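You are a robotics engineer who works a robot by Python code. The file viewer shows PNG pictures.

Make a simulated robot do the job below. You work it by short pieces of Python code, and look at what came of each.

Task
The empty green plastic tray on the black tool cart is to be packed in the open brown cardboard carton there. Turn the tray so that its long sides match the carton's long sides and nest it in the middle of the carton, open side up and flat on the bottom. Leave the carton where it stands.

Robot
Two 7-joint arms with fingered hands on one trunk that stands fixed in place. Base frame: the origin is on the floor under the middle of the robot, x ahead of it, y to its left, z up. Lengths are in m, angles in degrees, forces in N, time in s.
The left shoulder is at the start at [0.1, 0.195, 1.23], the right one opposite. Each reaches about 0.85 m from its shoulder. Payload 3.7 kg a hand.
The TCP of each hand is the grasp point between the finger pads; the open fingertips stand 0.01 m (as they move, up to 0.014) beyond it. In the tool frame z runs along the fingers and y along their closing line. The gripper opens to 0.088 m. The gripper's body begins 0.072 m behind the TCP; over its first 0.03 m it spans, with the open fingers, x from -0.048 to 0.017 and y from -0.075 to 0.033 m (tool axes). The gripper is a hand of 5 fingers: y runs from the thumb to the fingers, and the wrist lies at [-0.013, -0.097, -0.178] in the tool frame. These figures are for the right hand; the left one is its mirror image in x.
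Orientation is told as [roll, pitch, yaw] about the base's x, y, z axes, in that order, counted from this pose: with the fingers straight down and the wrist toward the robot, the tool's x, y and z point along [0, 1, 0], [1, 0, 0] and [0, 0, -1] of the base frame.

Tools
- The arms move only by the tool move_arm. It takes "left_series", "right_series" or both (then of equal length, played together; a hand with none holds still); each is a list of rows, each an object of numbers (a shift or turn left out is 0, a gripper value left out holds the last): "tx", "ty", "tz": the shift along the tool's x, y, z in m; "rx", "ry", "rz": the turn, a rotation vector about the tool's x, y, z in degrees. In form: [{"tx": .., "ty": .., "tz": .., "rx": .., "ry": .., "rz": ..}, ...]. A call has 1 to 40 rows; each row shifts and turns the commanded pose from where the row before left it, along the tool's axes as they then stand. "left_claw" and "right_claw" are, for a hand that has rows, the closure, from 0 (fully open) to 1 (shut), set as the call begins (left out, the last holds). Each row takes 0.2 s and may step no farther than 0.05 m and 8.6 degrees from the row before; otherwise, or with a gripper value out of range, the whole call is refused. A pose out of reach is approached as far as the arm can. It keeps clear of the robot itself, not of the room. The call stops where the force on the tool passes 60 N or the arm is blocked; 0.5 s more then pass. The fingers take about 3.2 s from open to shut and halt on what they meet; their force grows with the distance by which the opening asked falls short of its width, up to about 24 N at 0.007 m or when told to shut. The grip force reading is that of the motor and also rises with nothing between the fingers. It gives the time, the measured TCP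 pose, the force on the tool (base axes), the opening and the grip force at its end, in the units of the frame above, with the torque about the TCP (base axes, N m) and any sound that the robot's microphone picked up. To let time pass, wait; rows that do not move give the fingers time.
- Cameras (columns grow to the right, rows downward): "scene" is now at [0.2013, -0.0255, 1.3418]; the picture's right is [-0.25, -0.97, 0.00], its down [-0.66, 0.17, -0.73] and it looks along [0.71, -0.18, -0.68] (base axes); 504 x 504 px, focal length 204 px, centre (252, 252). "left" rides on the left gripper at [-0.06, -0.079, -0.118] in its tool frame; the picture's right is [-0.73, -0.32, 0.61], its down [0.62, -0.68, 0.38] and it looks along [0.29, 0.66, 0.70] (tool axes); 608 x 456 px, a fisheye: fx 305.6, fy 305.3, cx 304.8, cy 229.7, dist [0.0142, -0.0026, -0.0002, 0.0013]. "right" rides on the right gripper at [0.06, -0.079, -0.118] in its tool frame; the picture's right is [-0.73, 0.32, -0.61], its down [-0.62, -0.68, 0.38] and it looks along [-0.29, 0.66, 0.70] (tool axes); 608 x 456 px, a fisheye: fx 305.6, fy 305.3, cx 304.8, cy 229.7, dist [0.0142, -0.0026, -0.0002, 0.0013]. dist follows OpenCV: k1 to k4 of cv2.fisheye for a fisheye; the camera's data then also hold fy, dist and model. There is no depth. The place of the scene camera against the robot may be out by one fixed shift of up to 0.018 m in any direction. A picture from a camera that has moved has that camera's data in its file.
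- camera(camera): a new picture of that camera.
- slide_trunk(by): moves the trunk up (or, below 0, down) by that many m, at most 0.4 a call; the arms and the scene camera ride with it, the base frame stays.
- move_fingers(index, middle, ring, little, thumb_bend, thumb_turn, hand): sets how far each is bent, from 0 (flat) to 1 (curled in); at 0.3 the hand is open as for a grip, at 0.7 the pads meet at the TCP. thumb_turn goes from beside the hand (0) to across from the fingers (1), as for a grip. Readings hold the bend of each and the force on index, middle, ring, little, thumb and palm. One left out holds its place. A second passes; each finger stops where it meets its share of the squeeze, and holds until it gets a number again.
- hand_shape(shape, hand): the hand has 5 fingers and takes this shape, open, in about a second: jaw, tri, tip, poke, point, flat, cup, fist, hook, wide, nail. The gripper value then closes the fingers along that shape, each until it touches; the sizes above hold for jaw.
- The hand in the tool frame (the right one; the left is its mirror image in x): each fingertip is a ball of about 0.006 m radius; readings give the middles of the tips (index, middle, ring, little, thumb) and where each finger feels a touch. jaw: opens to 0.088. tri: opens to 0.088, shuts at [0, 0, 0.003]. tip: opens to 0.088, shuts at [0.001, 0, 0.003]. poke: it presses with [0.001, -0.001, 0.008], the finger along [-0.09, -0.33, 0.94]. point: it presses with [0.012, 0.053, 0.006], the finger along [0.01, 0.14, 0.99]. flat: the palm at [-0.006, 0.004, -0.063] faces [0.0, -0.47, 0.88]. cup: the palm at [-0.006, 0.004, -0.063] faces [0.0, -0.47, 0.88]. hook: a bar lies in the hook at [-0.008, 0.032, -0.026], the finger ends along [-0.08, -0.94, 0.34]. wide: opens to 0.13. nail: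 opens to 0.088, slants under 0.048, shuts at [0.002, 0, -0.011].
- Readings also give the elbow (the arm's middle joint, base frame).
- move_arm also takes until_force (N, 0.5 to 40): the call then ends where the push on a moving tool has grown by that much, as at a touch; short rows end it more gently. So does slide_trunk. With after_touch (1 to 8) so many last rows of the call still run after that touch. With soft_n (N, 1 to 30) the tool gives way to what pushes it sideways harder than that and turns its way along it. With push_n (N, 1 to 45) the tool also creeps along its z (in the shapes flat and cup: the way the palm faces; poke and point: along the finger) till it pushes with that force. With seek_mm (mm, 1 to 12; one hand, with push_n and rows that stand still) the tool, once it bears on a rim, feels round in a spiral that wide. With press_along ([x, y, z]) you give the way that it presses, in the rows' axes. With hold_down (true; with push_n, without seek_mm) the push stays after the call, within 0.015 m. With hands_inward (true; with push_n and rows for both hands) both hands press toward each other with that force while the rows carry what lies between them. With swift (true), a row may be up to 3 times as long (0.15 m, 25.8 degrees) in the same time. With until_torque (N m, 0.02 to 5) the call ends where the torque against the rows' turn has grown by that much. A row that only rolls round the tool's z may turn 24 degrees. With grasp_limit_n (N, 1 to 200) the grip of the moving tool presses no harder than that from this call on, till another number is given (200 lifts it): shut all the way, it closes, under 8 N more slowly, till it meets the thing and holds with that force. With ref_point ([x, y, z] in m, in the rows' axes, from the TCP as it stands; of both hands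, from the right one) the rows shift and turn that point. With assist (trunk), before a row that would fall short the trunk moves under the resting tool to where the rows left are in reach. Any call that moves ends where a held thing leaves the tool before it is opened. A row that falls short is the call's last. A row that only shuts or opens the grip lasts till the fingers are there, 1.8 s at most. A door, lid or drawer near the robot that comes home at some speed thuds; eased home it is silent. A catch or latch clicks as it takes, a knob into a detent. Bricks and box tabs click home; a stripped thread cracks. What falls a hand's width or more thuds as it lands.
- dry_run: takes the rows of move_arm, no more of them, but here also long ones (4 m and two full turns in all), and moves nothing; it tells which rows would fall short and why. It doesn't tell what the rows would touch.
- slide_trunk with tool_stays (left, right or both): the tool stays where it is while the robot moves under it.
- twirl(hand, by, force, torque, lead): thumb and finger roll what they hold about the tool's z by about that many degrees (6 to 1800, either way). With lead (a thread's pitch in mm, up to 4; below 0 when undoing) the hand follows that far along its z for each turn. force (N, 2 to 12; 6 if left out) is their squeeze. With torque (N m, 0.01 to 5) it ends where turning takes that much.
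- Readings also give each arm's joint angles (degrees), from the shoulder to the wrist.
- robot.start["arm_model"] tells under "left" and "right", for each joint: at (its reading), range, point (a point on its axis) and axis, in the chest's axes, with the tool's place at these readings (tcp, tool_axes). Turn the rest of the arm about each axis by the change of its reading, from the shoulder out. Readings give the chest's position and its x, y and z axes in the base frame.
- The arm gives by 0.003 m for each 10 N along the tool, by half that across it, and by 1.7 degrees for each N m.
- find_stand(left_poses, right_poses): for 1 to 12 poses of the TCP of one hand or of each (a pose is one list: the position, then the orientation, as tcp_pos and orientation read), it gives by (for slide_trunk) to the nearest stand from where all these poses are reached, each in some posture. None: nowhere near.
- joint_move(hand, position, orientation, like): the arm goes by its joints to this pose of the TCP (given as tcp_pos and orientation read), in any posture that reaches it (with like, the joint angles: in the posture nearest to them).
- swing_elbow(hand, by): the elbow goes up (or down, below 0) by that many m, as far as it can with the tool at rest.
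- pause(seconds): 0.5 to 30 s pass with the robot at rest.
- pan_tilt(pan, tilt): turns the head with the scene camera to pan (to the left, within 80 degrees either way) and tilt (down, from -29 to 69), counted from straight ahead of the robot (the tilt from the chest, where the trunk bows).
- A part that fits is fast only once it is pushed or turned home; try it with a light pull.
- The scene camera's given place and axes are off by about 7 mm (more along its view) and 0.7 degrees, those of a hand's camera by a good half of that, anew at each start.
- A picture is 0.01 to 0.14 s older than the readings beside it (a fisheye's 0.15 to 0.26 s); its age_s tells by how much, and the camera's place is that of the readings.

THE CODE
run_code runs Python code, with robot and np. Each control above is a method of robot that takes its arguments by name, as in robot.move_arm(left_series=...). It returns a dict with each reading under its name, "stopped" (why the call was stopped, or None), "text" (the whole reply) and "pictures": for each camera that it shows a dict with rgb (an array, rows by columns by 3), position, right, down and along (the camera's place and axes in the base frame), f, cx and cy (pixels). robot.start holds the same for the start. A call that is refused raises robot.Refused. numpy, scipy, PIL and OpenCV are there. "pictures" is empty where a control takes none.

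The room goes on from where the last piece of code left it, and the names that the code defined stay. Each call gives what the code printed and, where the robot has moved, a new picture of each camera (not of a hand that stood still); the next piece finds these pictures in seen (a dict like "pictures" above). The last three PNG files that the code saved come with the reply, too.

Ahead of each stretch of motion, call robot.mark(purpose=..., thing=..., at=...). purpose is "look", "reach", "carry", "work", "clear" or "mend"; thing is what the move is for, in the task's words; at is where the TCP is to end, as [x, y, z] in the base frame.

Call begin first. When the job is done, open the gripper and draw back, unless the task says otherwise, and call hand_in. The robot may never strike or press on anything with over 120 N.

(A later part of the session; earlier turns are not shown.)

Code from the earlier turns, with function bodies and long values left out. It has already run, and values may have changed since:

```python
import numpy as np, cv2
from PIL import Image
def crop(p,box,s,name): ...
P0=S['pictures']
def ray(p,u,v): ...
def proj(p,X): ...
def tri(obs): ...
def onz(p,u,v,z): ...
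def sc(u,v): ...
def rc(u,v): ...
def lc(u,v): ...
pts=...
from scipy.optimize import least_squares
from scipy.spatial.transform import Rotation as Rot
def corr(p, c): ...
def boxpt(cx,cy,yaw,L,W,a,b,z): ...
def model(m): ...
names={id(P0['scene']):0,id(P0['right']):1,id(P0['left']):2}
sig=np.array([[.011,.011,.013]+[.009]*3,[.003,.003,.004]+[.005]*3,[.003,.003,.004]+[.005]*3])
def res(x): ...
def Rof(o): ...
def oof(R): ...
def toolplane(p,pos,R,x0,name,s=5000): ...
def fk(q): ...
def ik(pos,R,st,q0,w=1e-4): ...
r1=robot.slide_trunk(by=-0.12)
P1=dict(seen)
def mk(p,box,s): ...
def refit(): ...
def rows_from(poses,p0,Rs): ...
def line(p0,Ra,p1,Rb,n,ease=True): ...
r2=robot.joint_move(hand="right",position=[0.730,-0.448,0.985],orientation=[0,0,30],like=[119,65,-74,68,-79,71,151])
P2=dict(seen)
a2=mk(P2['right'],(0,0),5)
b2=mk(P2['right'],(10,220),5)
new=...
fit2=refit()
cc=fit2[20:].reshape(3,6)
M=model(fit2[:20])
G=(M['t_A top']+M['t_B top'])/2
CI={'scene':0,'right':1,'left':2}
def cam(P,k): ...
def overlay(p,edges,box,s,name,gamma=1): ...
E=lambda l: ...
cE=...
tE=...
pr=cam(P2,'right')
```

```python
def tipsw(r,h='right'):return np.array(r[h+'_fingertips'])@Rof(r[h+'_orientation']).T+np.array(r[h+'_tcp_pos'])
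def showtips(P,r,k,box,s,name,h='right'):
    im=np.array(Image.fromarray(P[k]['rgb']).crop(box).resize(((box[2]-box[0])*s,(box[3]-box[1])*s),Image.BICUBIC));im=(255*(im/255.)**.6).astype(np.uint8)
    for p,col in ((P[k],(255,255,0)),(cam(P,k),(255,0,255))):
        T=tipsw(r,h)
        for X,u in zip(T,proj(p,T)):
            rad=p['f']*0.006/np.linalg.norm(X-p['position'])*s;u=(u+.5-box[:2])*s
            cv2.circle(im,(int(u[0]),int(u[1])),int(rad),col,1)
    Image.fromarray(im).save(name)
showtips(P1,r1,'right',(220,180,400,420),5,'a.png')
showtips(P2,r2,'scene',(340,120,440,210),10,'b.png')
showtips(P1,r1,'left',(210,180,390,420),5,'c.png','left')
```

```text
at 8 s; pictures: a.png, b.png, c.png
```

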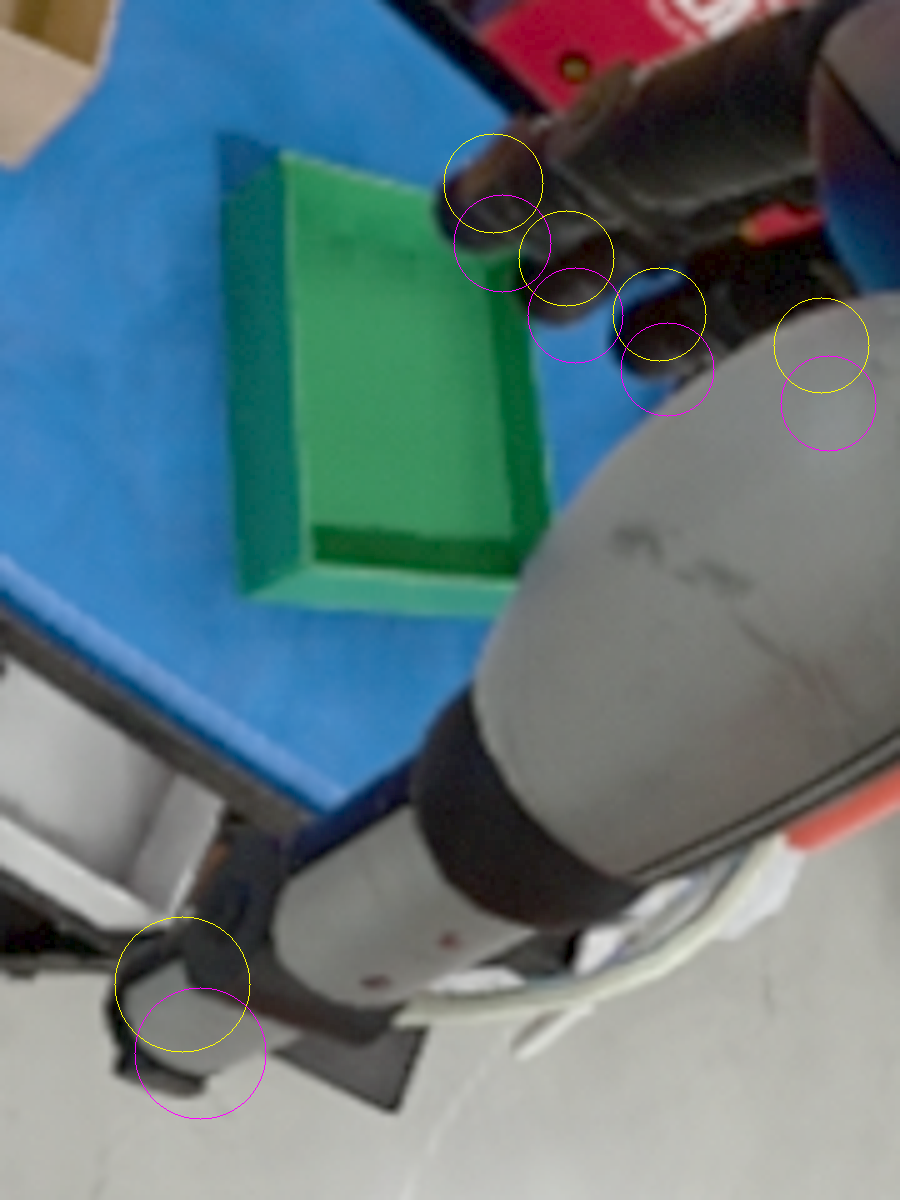

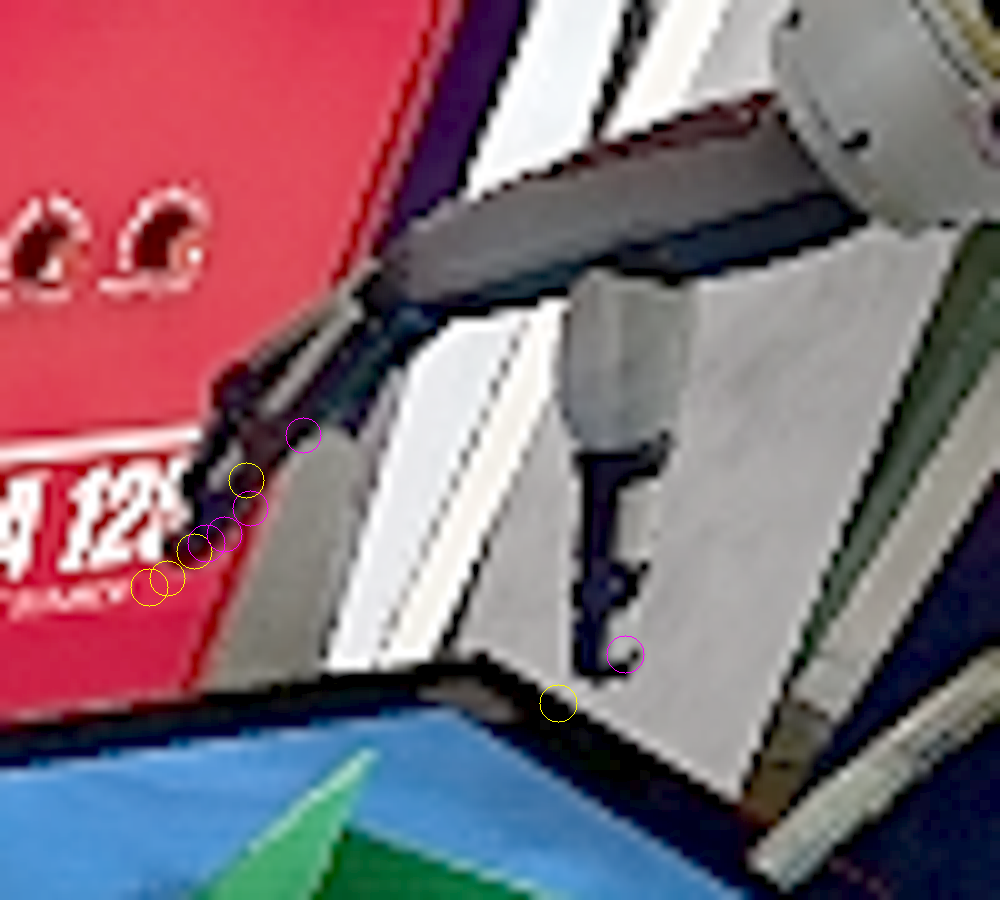

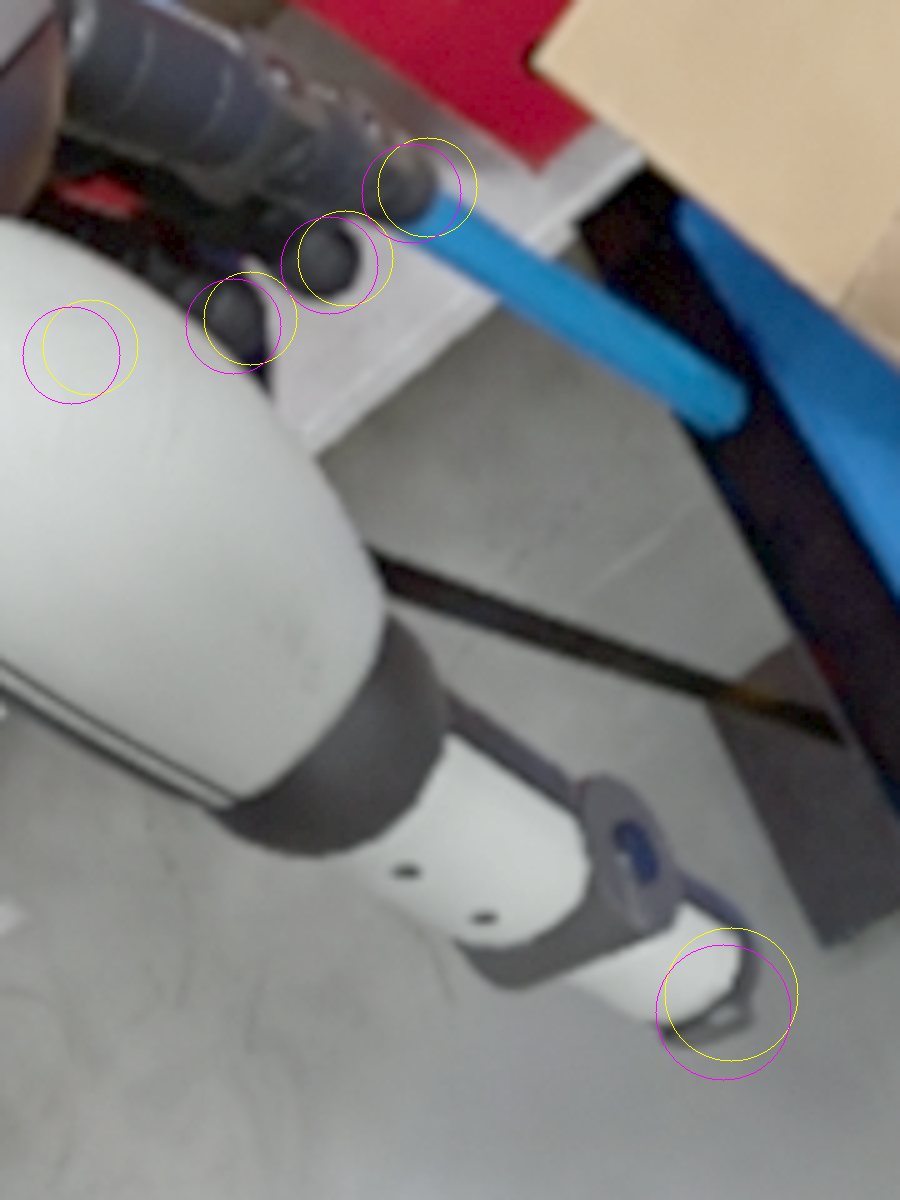

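```python
known=[]
t=tipsw(r1);g=mk(P1['right'],(220,180),5)
# use tool-fixed geometry with the P2 reading (same pixels, as the fingers have not moved)
t=tipsw(r2);g=mk(P2['right'],(220,180),5)
known+=[(t[0],g(481,205),1.2),(t[1],g(556,280),1.2),(t[2],g(650,335),1.2),(t[4],g(172,1015),2.5)]
t=tipsw(r2,'left');g=mk(P2['left'],(210,180),5)
known+=[(t[0],g(400,188),1.2),(t[1],g(322,260),1.2),(t[2],g(228,320),1.2),(t[4],g(700,980),2.5)]
t=tipsw(r2);g=mk(P2['scene'],(340,120),10)
known+=[(t[0],g(183,540),.6),(t[4],g(595,658),.6)]
pics=[P[k] for P in (P0,P1,P2) for k in CI];pidx={id(p):i for i,p in enumerate(pics)}
psig=np.array([[.0007]*3+[.0015]*3]*3+[[.002]*3+[.004]*3]*3+[[.0007]*3+[.0015]*3]*3)
def res2(x):
    M=model(x[:20]);c=x[20:38].reshape(3,6);d=x[38:].reshape(-1,6);r=[]
    cp={id(p):corr(p,c[names[id(p)]]+d[pidx[id(p)]]) for p in pics}
    for k,o in pts.items():
        if k not in M: continue
        for p,u,v in o:r+=list((proj(cp[id(p)],M[k])[0]-[u,v])/0.5)
    for X,(p,u,v),s in known:r+=list((proj(corr(p,c[names[id(p)]]),X)[0]-[u,v])/s)
    return np.r_[r,(c/sig).ravel(),(d/psig).ravel()]
f=least_squares(res2,np.r_[fit2,np.zeros(54)],loss='soft_l1',f_scale=2,x_scale=0.01)
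cov=np.linalg.inv(f.jac.T@f.jac)
print(f.x[:20].round(4),np.degrees(f.x[[3,9]]));print(np.sqrt(np.diag(cov))[:20].round(4));print(f.x[20:].reshape(-1,6).round(4));print(np.abs(f.fun).max(),f.fun.std())
fit3=f.x;cc=fit3[20:38].reshape(3,6);M=model(fit3[:20]);G=(M['t_A top']+M['t_B top'])/2;print('far wall top',G)
toolplane(cam(P2,'scene'),np.array(r2['right_tcp_pos']),Rof(r2['right_orientation']),0.003,'a.png')
```

```text
[ 0.8464  0.6854 -0.1297  1.9224  0.2584  0.1977  0.0872  0.6552 -0.4977
  0.5188  0.1971  0.1664  0.0576  0.0325  0.7338  0.026   1.1256  0.8223
 -0.217   1.1252] [110.14435039  29.72734746]
[0.0016 0.0014 0.001  0.003  0.0007 0.0008 0.0006 0.0014 0.0011 0.0038
 0.0007 0.0011 0.0008 0.0013 0.002  0.0011 0.0017 0.0021 0.0011 0.0016]
[[-0.0064  0.0083 -0.0041 -0.0026 -0.009   0.0067]
 [ 0.0012 -0.0033 -0.0011 -0.0032 -0.0022  0.0002]
 [-0.0001  0.0027 -0.0014  0.006   0.0077  0.001 ]
 [-0.0002  0.     -0.0002  0.0002 -0.0007  0.0001]
 [ 0.0002  0.0004 -0.0005 -0.      0.0007 -0.001 ]
 [ 0.0002 -0.0003 -0.0002  0.0009  0.001  -0.0001]
 [-0.0005 -0.0005  0.0031 -0.0009 -0.0022 -0.0007]
 [-0.0002 -0.0007  0.0014  0.0022 -0.0003  0.0013]
 [ 0.0018 -0.0015  0.0022  0.0008 -0.0002  0.0012]
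 [ 0.      0.     -0.     -0.     -0.      0.    ]
 [-0.0003 -0.0005  0.0001 -0.0005 -0.001   0.0007]
 [ 0.      0.      0.      0.      0.      0.    ]]
3.927137275838618 0.8161269131523101
far wall top [ 0.74077423 -0.44885761  0.90395221]
at 8 s; pictures: a.png
```

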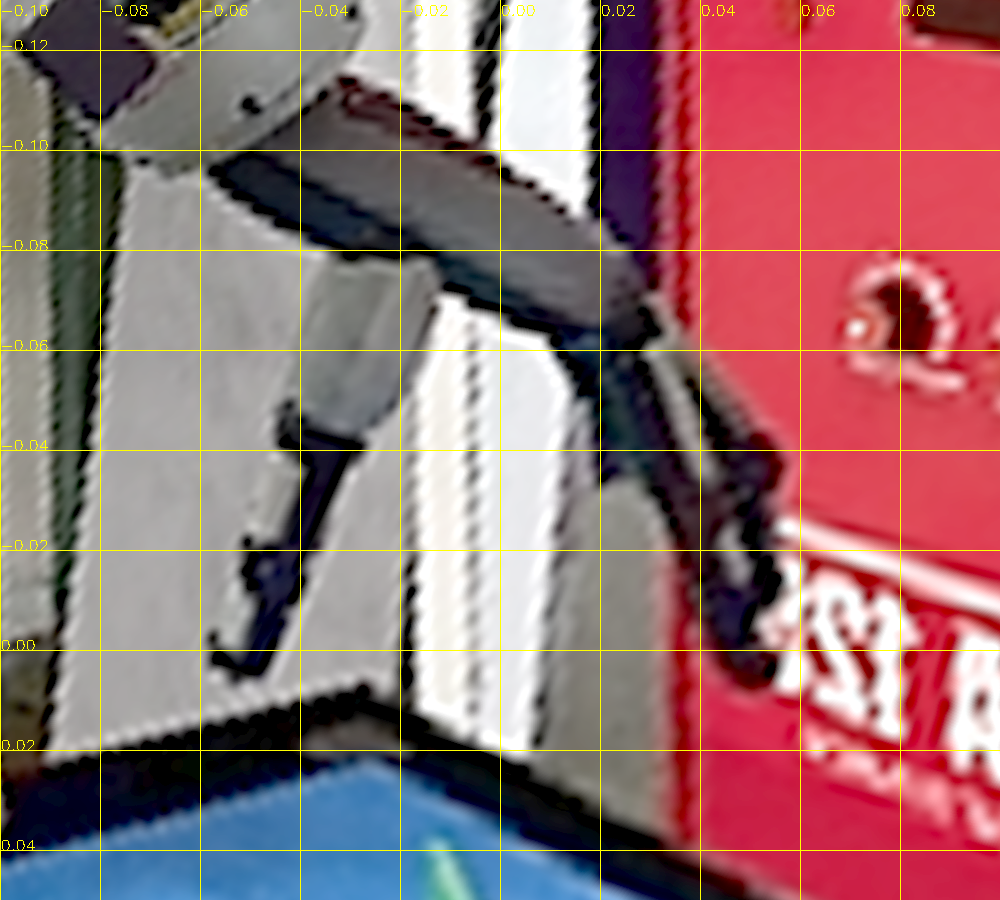

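```python
cur=[np.array([0.730,-0.448,0.985]),Rof([0,0,30])]
def go(poses,**kw):
    global cur
    r=robot.move_arm(right_series=rows_from(poses,*cur),**kw)
    cur=[np.array(poses[-1][0]),poses[-1][1]]
    if r['stopped']:cur=[np.array(r['right_tcp_pos']),Rof(r['right_orientation'])]
    print('\n'.join(l for l in r['text'].split('\n') if not l.startswith('left')));return r
Rg=Rof([0,0,29.8]);grip=np.array([0.7365,-0.4444,0.873])
robot.mark(purpose="reach",thing="green plastic tray",at=grip.tolist())
r3=go(line(cur[0],cur[1],grip,Rg,10),right_claw=0.65)
P3=r3['pictures'];print(P3.keys())
overlay(cam(P3,'right'),E([('t_A top','t_B top'),('t_A top','t_D top'),('t_A bot','t_B bot')]),(0,0,500,456),3,'a.png',.7)
toolplane(cam(P3,'scene'),np.array(r3['right_tcp_pos']),Rof(r3['right_orientation']),0.003,'b.png')
```

```text
clock: 10.7
right_tcp_pos: [0.7354, -0.4435, 0.8741]
right_orientation: [0.0, -0.1, 30.0]
right_ft_force: [-0.1, 0.6, 0.0]
right_wrist_torque: [-0.01, 0.02, 0.01]
right_grip_width: 0.0301
right_finger_force: 0.1
right_shape: jaw
right_bend: [0.56, 0.56, 0.56, 0.56, 0.56, 1.0]
right_finger forces: [0.1, 0.1, 0.0, 0.0, 0.0, 0.0]
right_fingertips: [[0.0048, 0.0214, 0.0042], [-0.0085, 0.0207, 0.0028], [-0.0239, 0.0219, 0.0001], [-0.0361, 0.0235, -0.0103], [-0.001, -0.022, 0.0029]]
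right_joint angles: [102.5, 67.4, -72.2, 71.7, -77.7, 56.0, 147.1]
right_elbow: [0.3512, -0.4937, 1.0626]
right joints allow a turn about the tool's z of: [10.0, -50.0]
trunk travel left (down, up): [-0.129, 0.286]
chest position: [0.1834, 0.0009, 1.1131]
chest axes: [[0.8581, 0.0, -0.5134], [0.0, 1.0, 0.0], [0.5134, 0.0, 0.8581]]
head pan, tilt: [-14.5, 43.1]
dict_keys([])
Traceback (most recent call last):
  File "code15", line 13, in <module>
    overlay(cam(P3,'right'),E([('t_A top','t_B top'),('t_A top','t_D top'),('t_A bot','t_B bot')]),(0,0,500,456),3,'a.png',.7)
            ~~~^^^^^^^^^^^^
  File "code12", line 9, in cam
    def cam(P,k):return corr(P[k],cc[CI[k]])
                             ~^^^
KeyError: 'right'
at 11 s; pictures: scene, right
```

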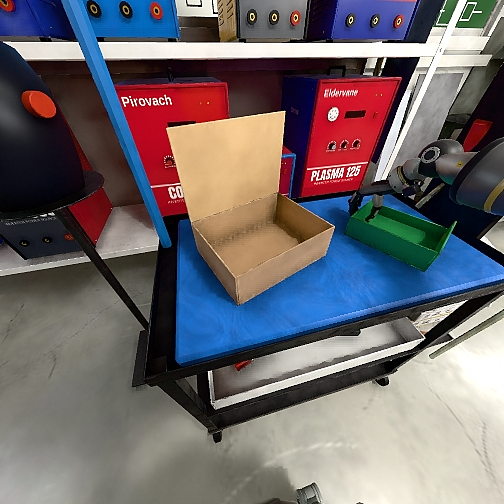

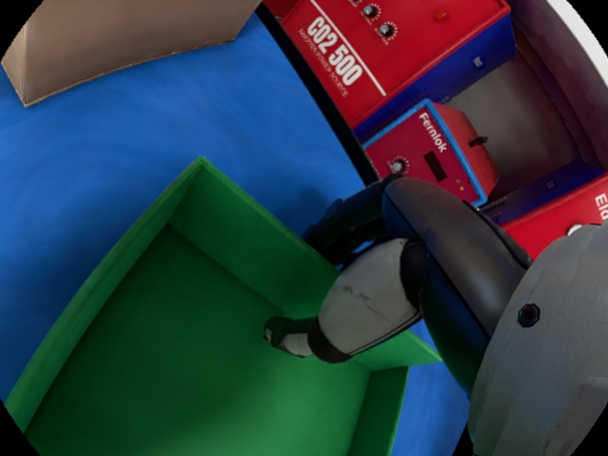

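```python
P3=dict(seen)
overlay(cam(P3,'right'),E([('t_A top','t_B top'),('t_A top','t_D top'),('t_A bot','t_B bot'),('t_Blow','t_Clow'),('c_FRbot','c_BRbot')]),(0,0,500,456),3,'a.png',.7)
toolplane(cam(P3,'scene'),np.array(r3['right_tcp_pos']),Rof(r3['right_orientation']),0.003,'b.png')
up=np.array([0.7365,-0.4444,1.02]);ov=np.array([0.652,-0.038,1.02]);Rf=Rof([0,0,110])
ps=line(cur[0],cur[1],up,Rg,4)+line(up,Rg,ov,Rf,16)+line(ov,Rf,ov-[0,0,.145],Rof([0,-10,110]),6)
print(robot.dry_run(right_series=rows_from(ps,*cur))['text'])
```

```text
every row is in reach
right fingertips at the last pose, as now bent (base frame): [[0.639, -0.02, 0.875], [0.653, -0.015, 0.876], [0.666, -0.01, 0.879], [0.678, -0.005, 0.889], [0.659, -0.058, 0.868]]
at 11 s; pictures: scene, a.png, b.png
```

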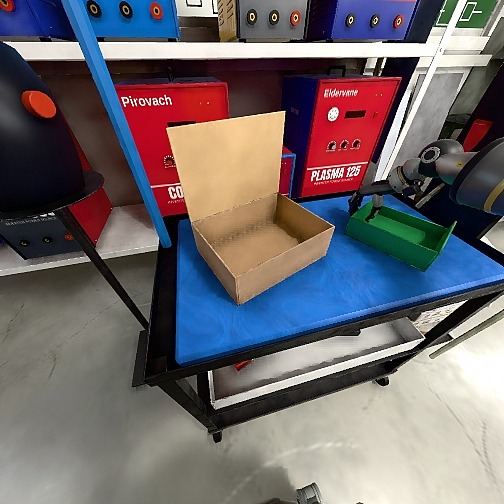

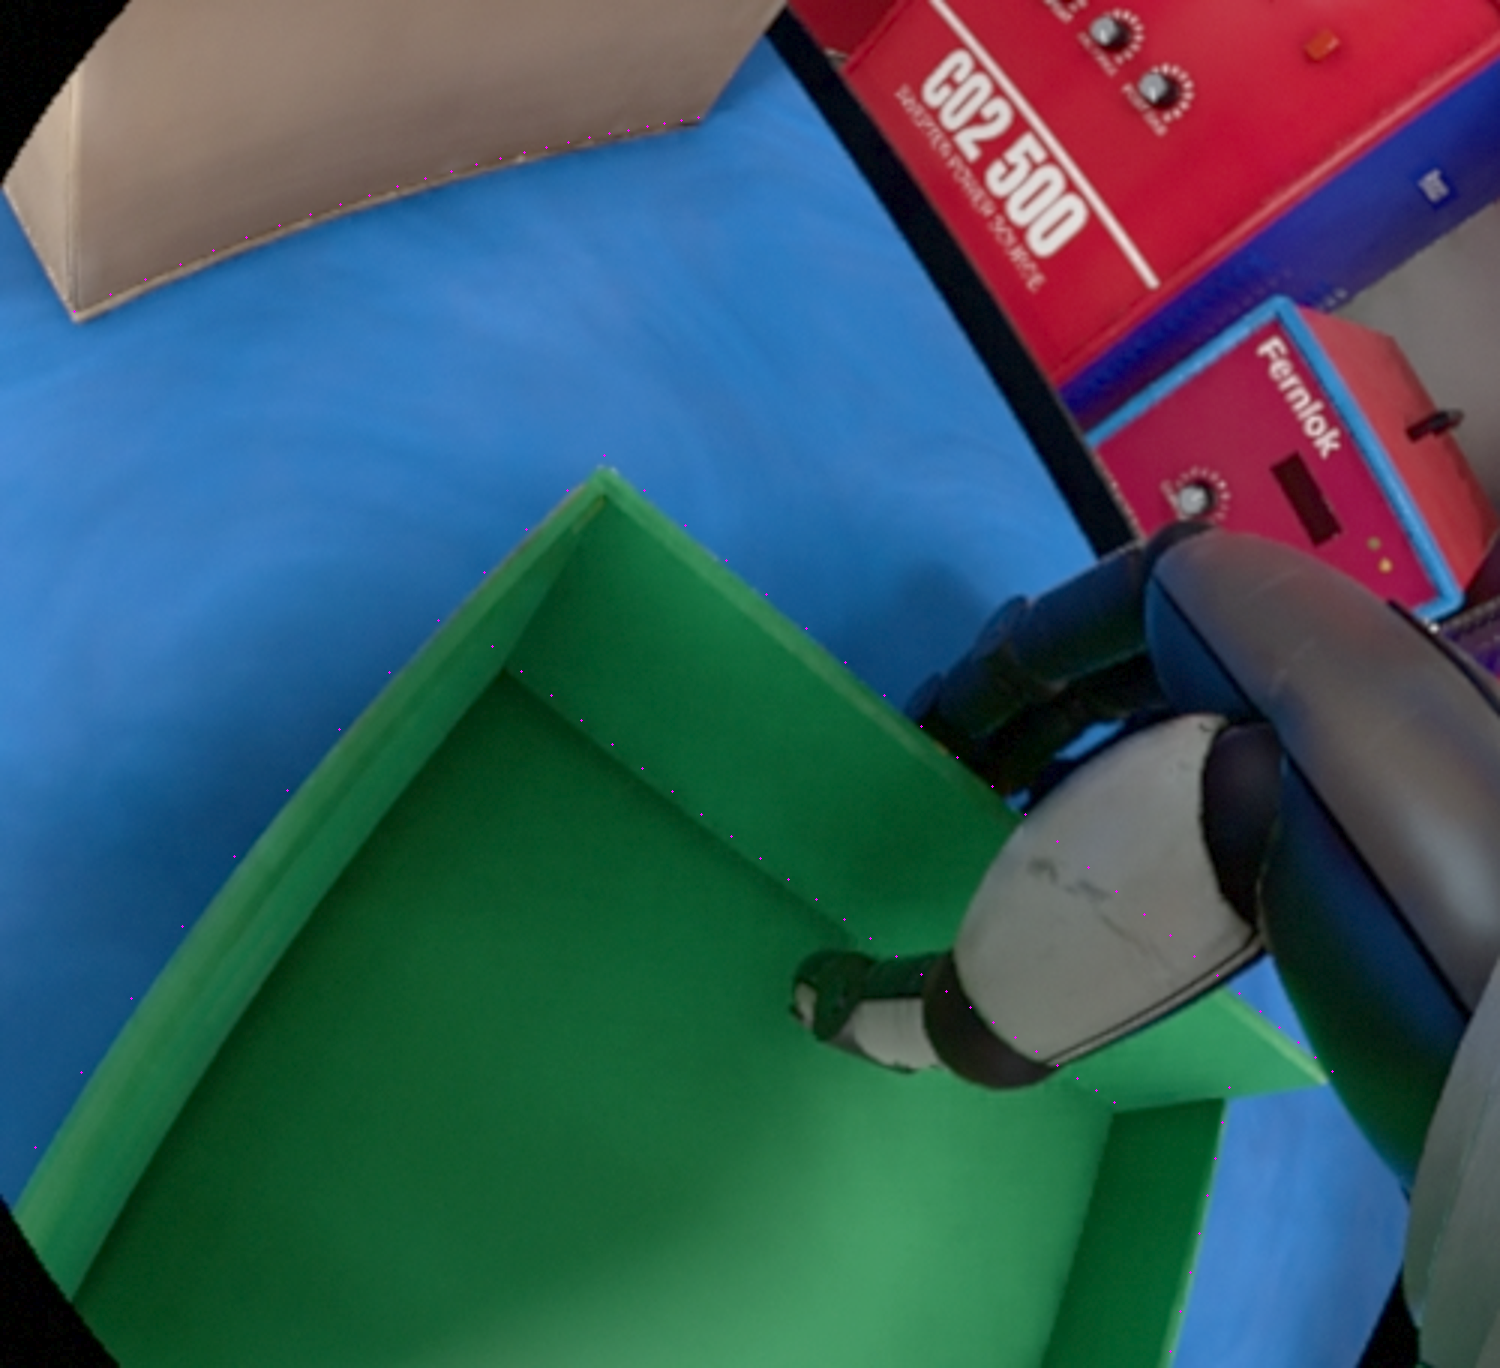

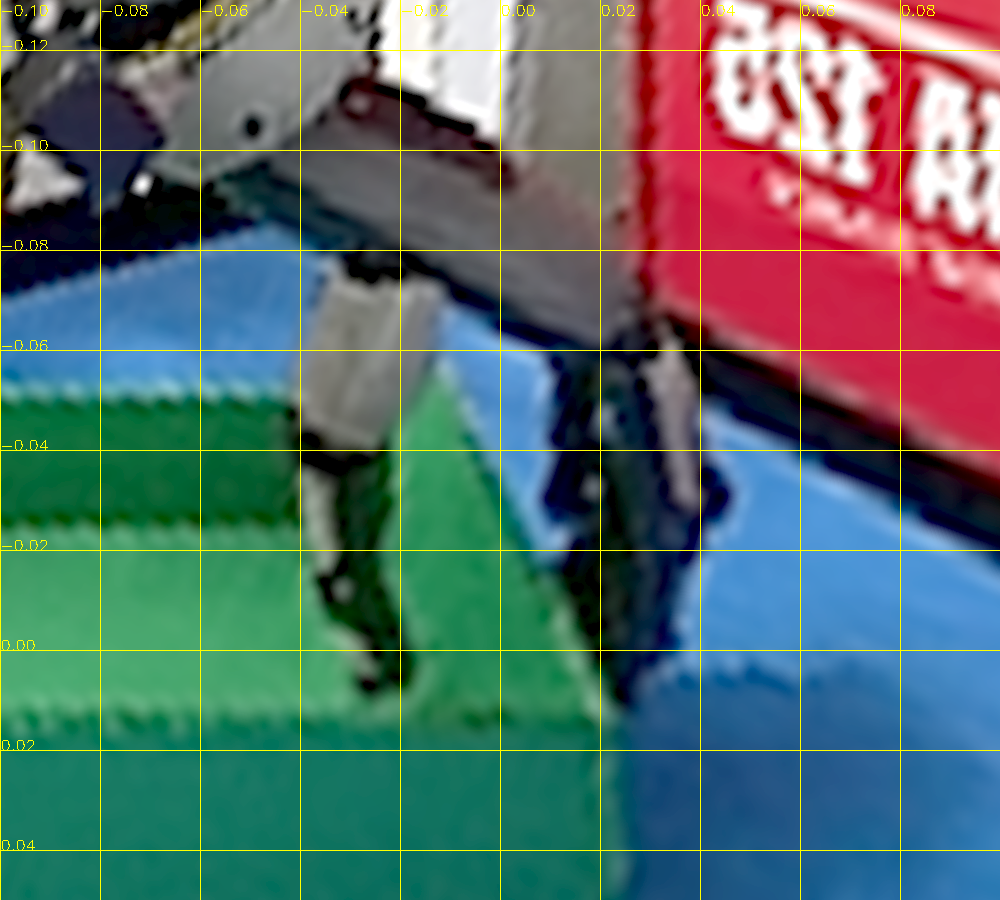

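```python
robot.mark(purpose="reach",thing="green plastic tray",at=grip.tolist())
r4=go([(cur[0],cur[1])]*2,right_claw=1.0)
```

```text
clock: 12.8
right_tcp_pos: [0.7353, -0.4435, 0.874]
right_orientation: [0.2, 0.0, 30.1]
right_ft_force: [-1.1, -0.3, 0.5]
right_mean force: [0.36, 0.17, -0.01]
right_wrist_torque: [0.03, 0.0, 0.16]
right_grip_width: 0.0
right_finger_force: 24.6
right_shape: jaw
right_bend: [0.7, 0.71, 0.71, 0.71, 0.69, 1.0]
right_finger forces: [12.8, 4.5, 2.8, 3.0, 23.0, 0.0]
right_fingertips: [[0.005, 0.0046, 0.0035], [-0.0094, 0.0047, 0.0015], [-0.0225, 0.0042, -0.0003], [-0.0355, 0.0027, -0.0092], [0.0006, -0.0073, 0.0021]]
right_touch: [[0.005, 0.0009, 0.004], [-0.0105, -0.0005, 0.0022], [-0.0229, 0.0002, 0.0005], [-0.0363, 0.0003, -0.0094], [0.0004, -0.0042, 0.0024]]
right_joint angles: [102.5, 67.4, -72.2, 71.6, -77.6, 56.2, 147.0]
right_elbow: [0.3519, -0.4897, 1.0622]
right joints allow a turn about the tool's z of: [10.0, -50.0]
trunk travel left (down, up): [-0.129, 0.286]
chest position: [0.1834, 0.0009, 1.1131]
chest axes: [[0.8581, 0.0, -0.5134], [0.0, 1.0, 0.0], [0.5134, 0.0, 0.8581]]
head pan, tilt: [-14.5, 43.1]
at 13 s; pictures: scene, right
```

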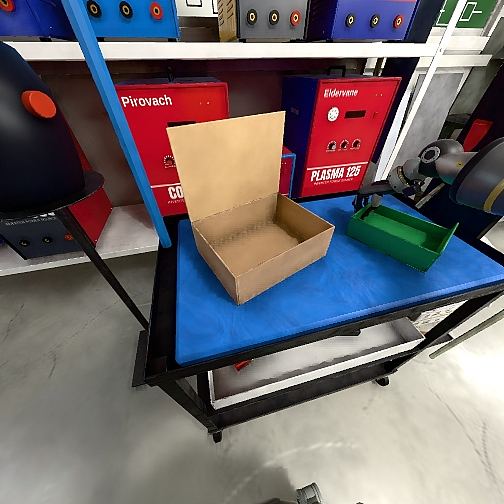

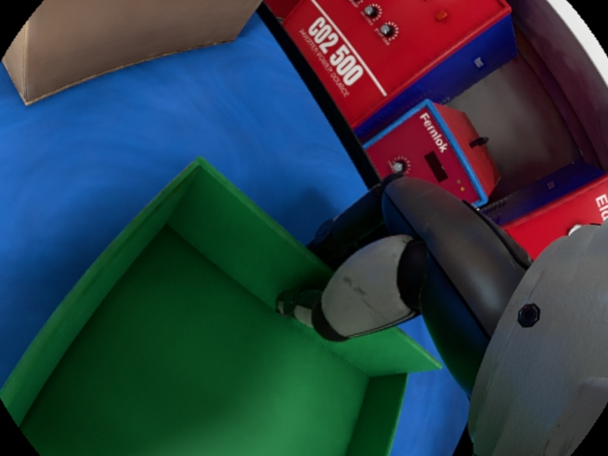

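```python
P4=dict(seen)
robot.mark(purpose="carry",thing="green plastic tray",at=[0.647,-0.04,0.877])
r5=go(line(cur[0],cur[1],cur[0]+[0,0,0.08],cur[1],8))
```

```text
clock: 14.7
right_tcp_pos: [0.7368, -0.4448, 0.9528]
right_orientation: [-0.2, -0.2, 29.8]
right_ft_force: [-0.1, -0.7, -1.4]
right_wrist_torque: [0.07, -0.11, 0.02]
right_grip_width: 0.0
right_finger_force: 24.0
right_shape: jaw
right_bend: [0.69, 0.71, 0.71, 0.72, 0.69, 1.0]
right_finger forces: [17.1, 3.9, 1.8, 0.0, 23.4, 0.0]
right_fingertips: [[0.005, 0.0046, 0.0035], [-0.0082, 0.0046, 0.0024], [-0.0224, 0.0013, -0.0001], [-0.0362, 0.0005, -0.011], [0.0003, -0.0067, 0.0005]]
right_touch: [[0.0048, 0.0016, 0.0043], [-0.0085, -0.0001, 0.0034], [-0.0236, -0.0018, -0.0006], -, [0.0012, -0.0033, 0.001]]
right_joint angles: [111.7, 67.7, -71.6, 72.0, -79.2, 65.3, 151.0]
right_elbow: [0.3537, -0.4928, 1.0884]
right joints allow a turn about the tool's z of: [10.0, -50.0]
trunk travel left (down, up): [-0.129, 0.286]
chest position: [0.1838, -0.0009, 1.115]
chest axes: [[0.8593, 0.0001, -0.5115], [0.0, 1.0, 0.0001], [0.5115, -0.0001, 0.8593]]
head pan, tilt: [-14.5, 43.1]
at 15 s; pictures: scene, right
```

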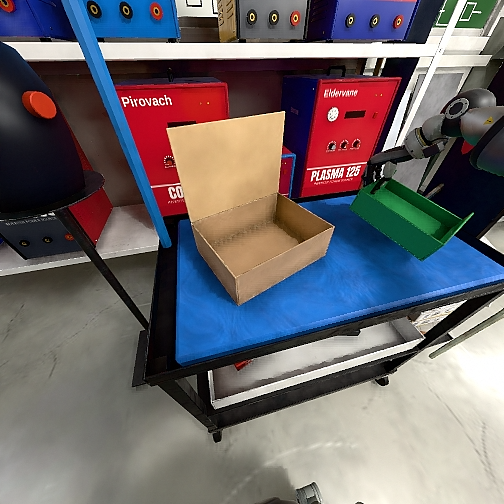

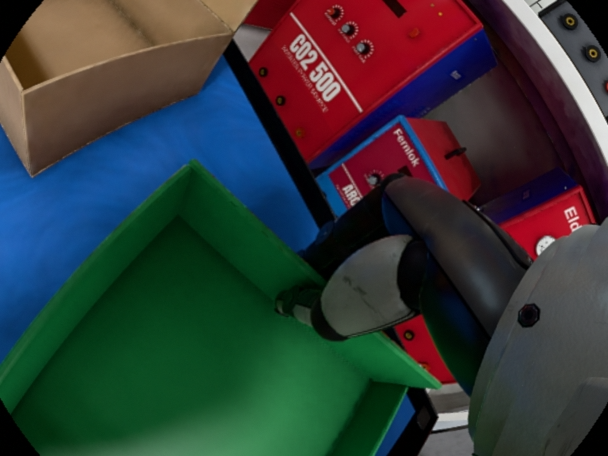

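```python
P5=dict(seen)
overlay(cam(P5,'right'),[],(0,0,500,456),3,'a.png',.6)
overlay(cam(P5,'scene'),[],(330,130,490,280),8,'b.png',.8)
toolplane(cam(P5,'scene'),np.array(r5['right_tcp_pos']),Rof(r5['right_orientation']),0.003,'c.png')
```

```text
at 15 s; pictures: a.png, b.png, c.png
```

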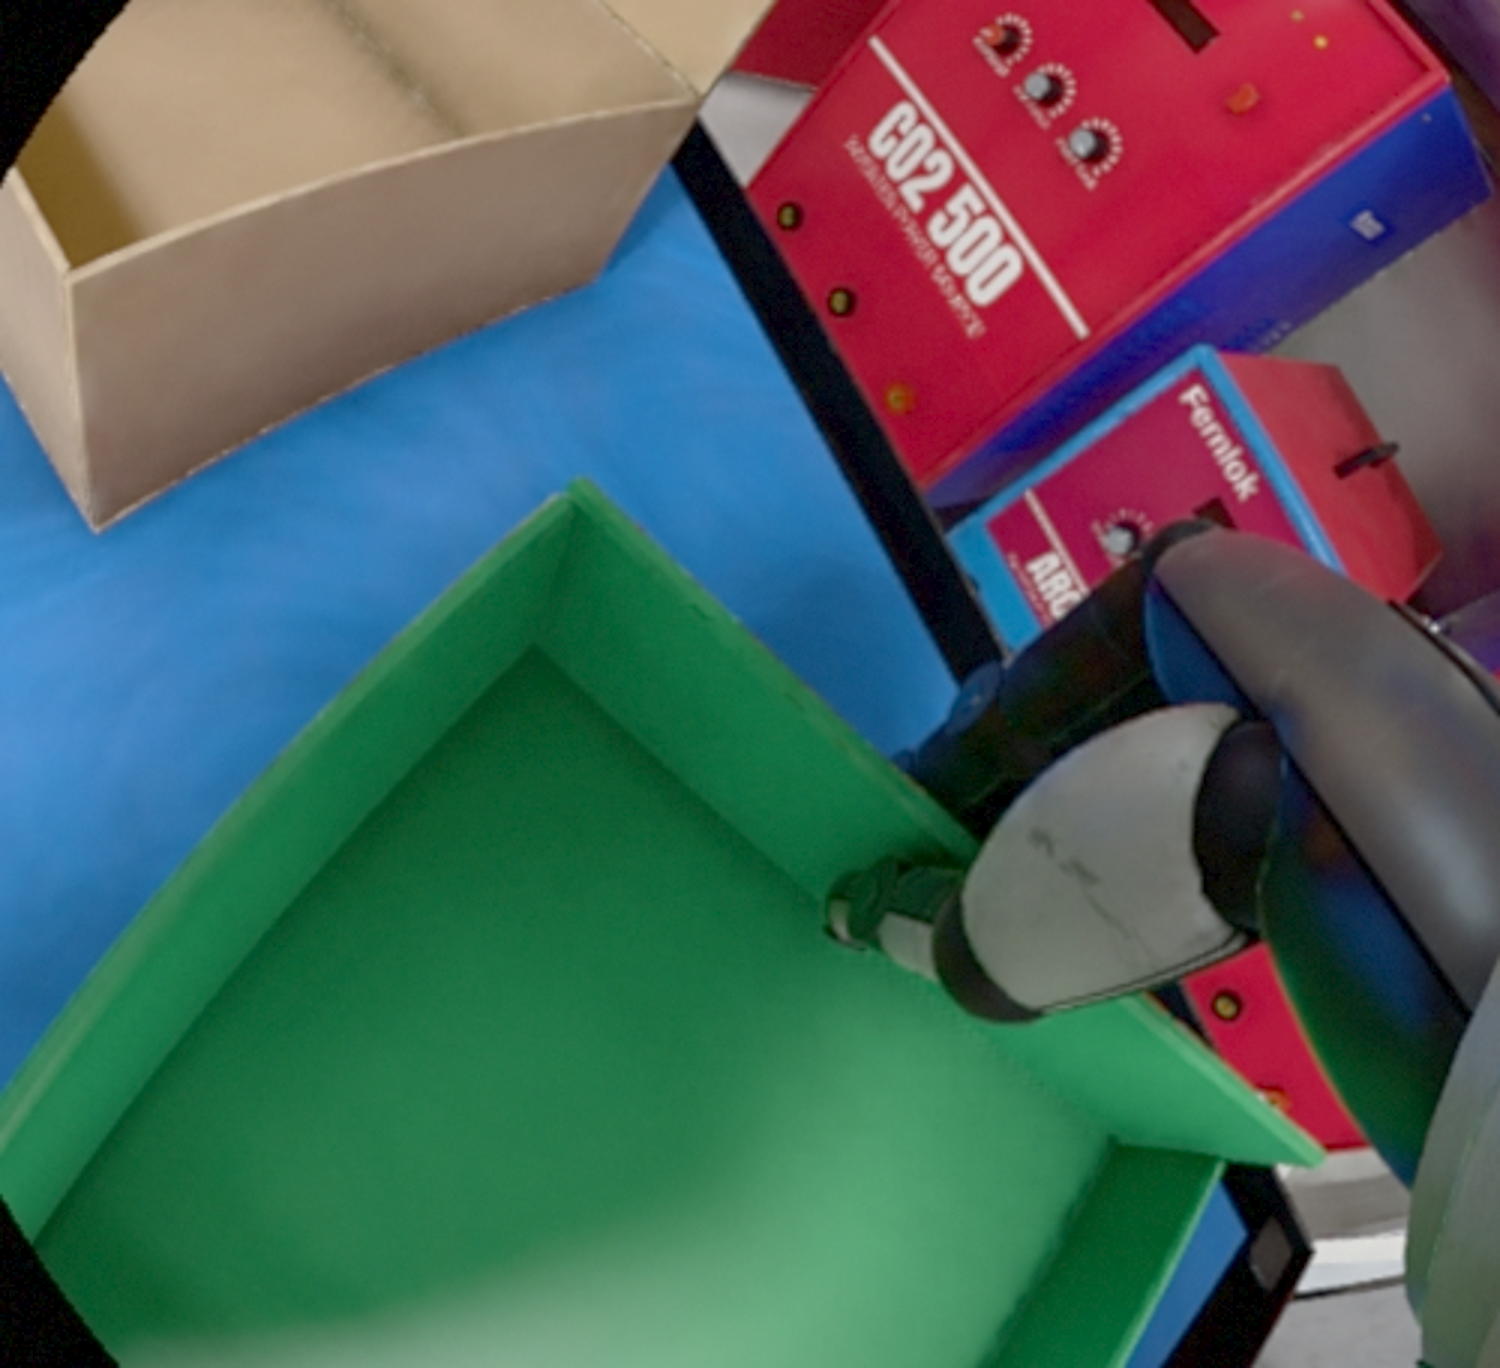

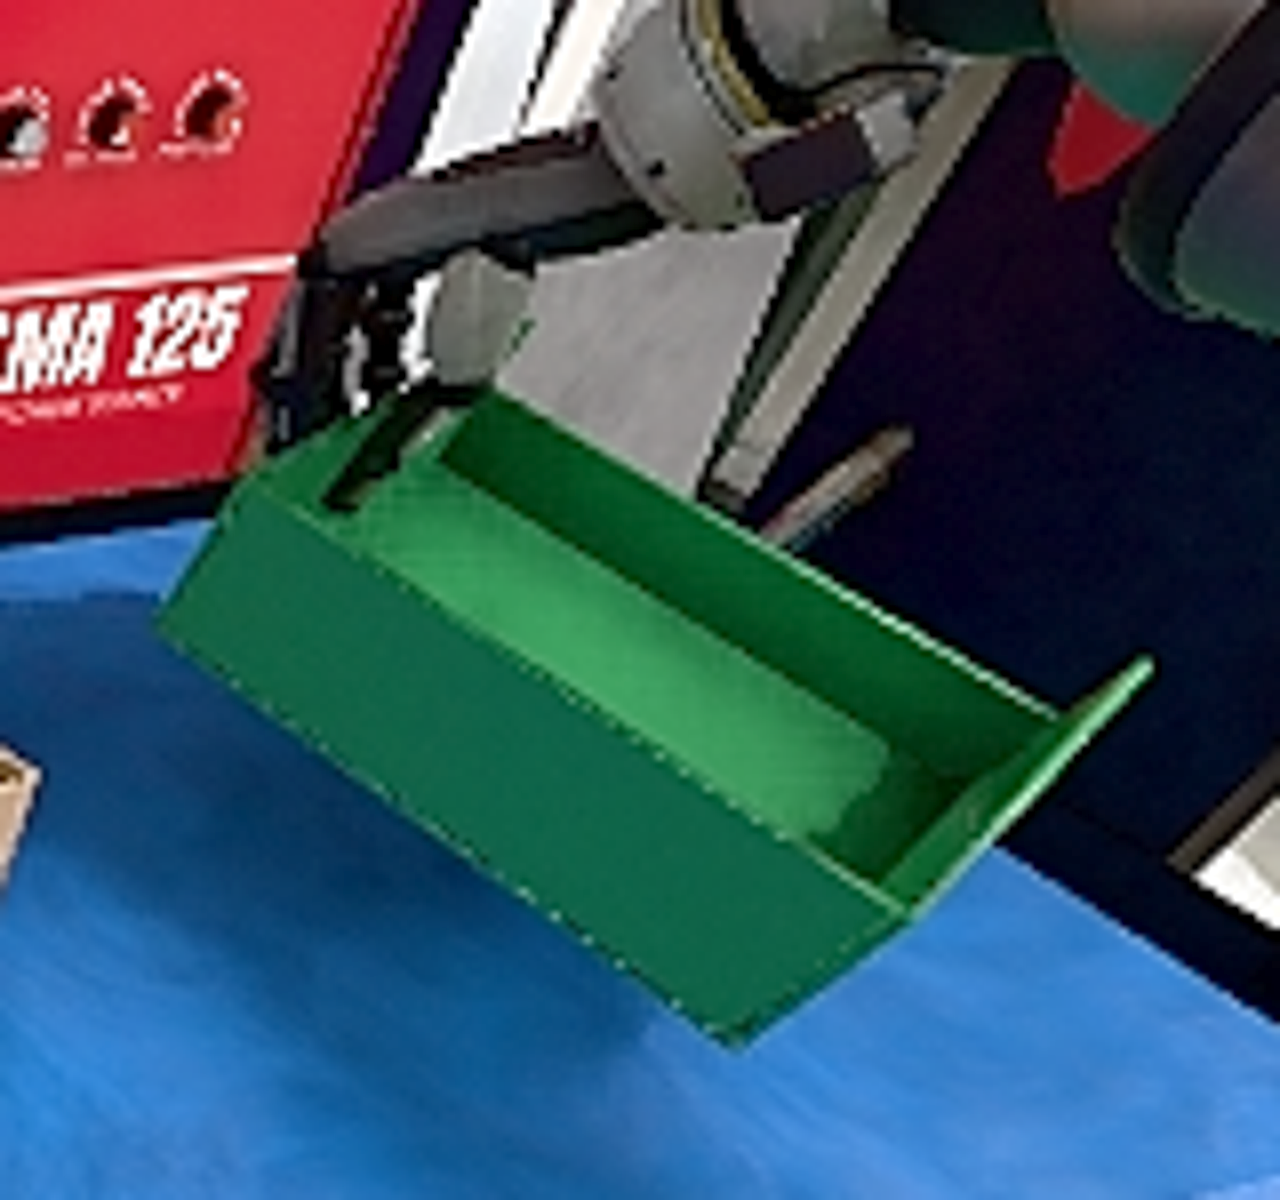

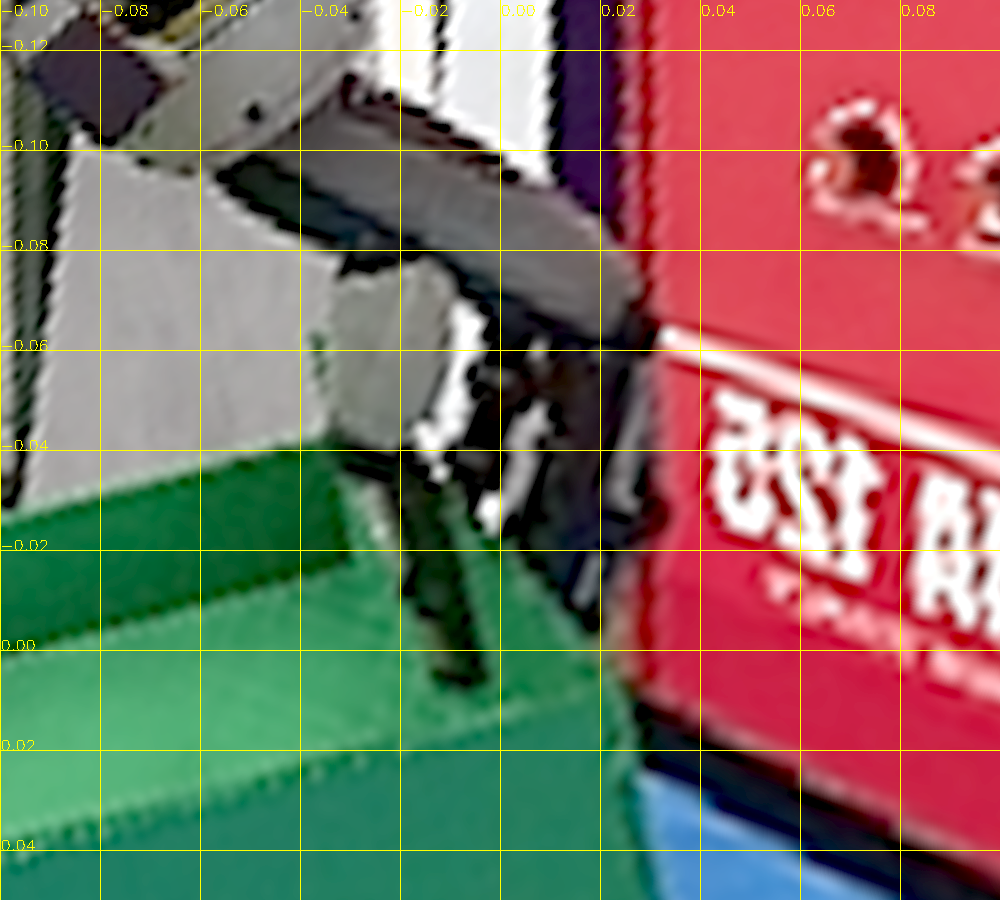

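```python
# tray frame: origin at the middle of its underside, x toward the gripped wall, y toward the high long wall
tL,tW,tH,tH2,th=0.196,0.164,0.0568,0.0325,0.003
def TP():
    return dict(At=[tL/2,tW/2,tH],Bt=[tL/2,-tW/2,tH],Ct=[-tL/2,-tW/2,tH],Dt=[-tL/2,tW/2,tH],
     Ab=[tL/2,tW/2,0],Bb=[tL/2,-tW/2,0],Cb=[-tL/2,-tW/2,0],Db=[-tL/2,tW/2,0],
     Ai=[tL/2-th,tW/2-th,th],Bi=[tL/2-th,-tW/2+th,th],Ci=[-tL/2+th,-tW/2+th,th],Bl=[tL/2-th,-tW/2,tH2],Cl=[-tL/2+th,-tW/2,tH2])
T={k:np.array(v) for k,v in TP().items()}
TE=[('At','Bt'),('At','Dt'),('Dt','Ct'),('Bl','Cl'),('Ai','Bi'),('Ab','Db'),('At','Ab'),('Dt','Db'),('Bt','Bb')]
def tw(x,k):return Rot.from_euler('xyz',x[3:6],degrees=True).apply(T[k])+x[:3]
def fittray(obs,lines,x0):
    def r(x):
        o=[]
        for k,(p,u,v),s in obs:o+=list((proj(p,tw(x,k))[0]-[u,v])/s)
        for (a,b),(p,u,v),s in lines:
            oo,d=ray(p,u,v);n=np.cross(tw(x,a)-oo,tw(x,b)-oo);o.append(d@n/np.linalg.norm(n)*p['f']/s)
        return np.array(o)
    f=least_squares(r,x0,x_scale=[.001]*3+[.5]*3);print('res',f.fun.round(1));return f.x
def inhand(x,r):
    Rt=Rof(r['right_orientation']);p=np.array(r['right_tcp_pos']);Rw=Rot.from_euler('xyz',x[3:6],degrees=True).as_matrix()
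    print('tray',x.round(4),' TCP in tray',(Rw.T@(p-x[:3])).round(4),' tool ori in tray',oof(Rw.T@Rt).round(1))
    return Rw.T@(p-x[:3]),Rw.T@Rt
g=mk(cam(P3,'right'),(0,0),3);h=mk(cam(P2,'scene'),(330,70),6)
x3=fittray([('At',g(607,462),1.5),('Bt',g(1332,1080),1.5),('Ai',g(505,668),1.5),('Bi',g(1113,1110),1.5),('Bl',g(1228,1098),1.5),
 ('At',h(124,878),.7),('Ab',h(88,984),.7),('Db',h(567,1212),.7),('Dt',h(654,1101),.7),('Ct',h(762,906),.7),('Bt',h(283,749),.7)],
 [(('At','Dt'),g(15,1208),1.5),(('Bl','Cl'),g(1175,1360),1.5)],[.655,-.498,.846,0,0,30]);inhand(x3,r3)
g=mk(cam(P5,'right'),(0,0),3);h=mk(cam(P5,'scene'),(330,130),8)
x5=fittray([('At',g(580,474),1.5),('Bt',g(1328,1158),1.5),('Ai',g(537,646),1.5),('Bi',g(1113,1140),1.5),('Bl',g(1228,1162),1.5),
 ('At',h(240,478),.7),('Ab',h(154,626),.7),('Db',h(738,1054),.7),('Dt',h(912,921),.7),('Ct',h(1157,660),.7)],
 [(('At','Dt'),g(0,1113),1.5),(('Bl','Cl'),g(1133,1365),1.5)],x3+[0,0,.06,0,-12,5]);ph,Rh=inhand(x5,r5)
print({k:tw(x5,k).round(3) for k in ['Ab','Bb','Cb','Db']})
for k,(u,v) in {'c_FRtop':(71,285),'c_FRbot':(97,534),'c_BRtop':(703,100),'c_BRbot':(594,284)}.items():print(k,onz(*g(u,v),M[k][2])-M[k])
```

```text
res [-0.2  0.6  0.3 -1.1 -0.5  0.1  0.5  0.3  0.5  1.3  0.8  0.3  0.2 -0.5
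 -0.8 -1.7  0.1 -0.7 -1.   0.6 -0.   0.3 -0.5 -0.6]
tray [ 0.6544 -0.4982  0.8479 -0.2678 -0.0421 29.6124]  TCP in tray [0.0975 0.0075 0.0262]  tool ori in tray [ 0.3 -0.1  0.4]
res [-0.5  1.6  0.2 -0.1 -0.2  0.4  1.9  0.3 -0.3 -0.2  1.6  0.2  1.2 -0.6
 -0.5 -2.4 -0.7 -1.  -0.7 -0.3 -1.7 -1.9]
tray [  0.6542  -0.4894   0.9088  -3.5135 -12.1972  23.5977]  TCP in tray [0.1007 0.0064 0.0237]  tool ori in tray [ 4.7 11.5  7.1]
{'Ab': array([ 0.71 , -0.376,  0.925]), 'Bb': array([ 0.774, -0.526,  0.934]), 'Cb': array([ 0.598, -0.603,  0.893]), 'Db': array([ 0.535, -0.452,  0.883])}
c_FRtop [0.00043206 0.00109646 0.        ]
c_FRbot [-0.00070373  0.0001969   0.        ]
c_BRtop [0.00114524 0.00162432 0.        ]
c_BRbot [ 0.00010051 -0.00095307  0.        ]
at 15 s; pictures: none, as the robot has not moved
```

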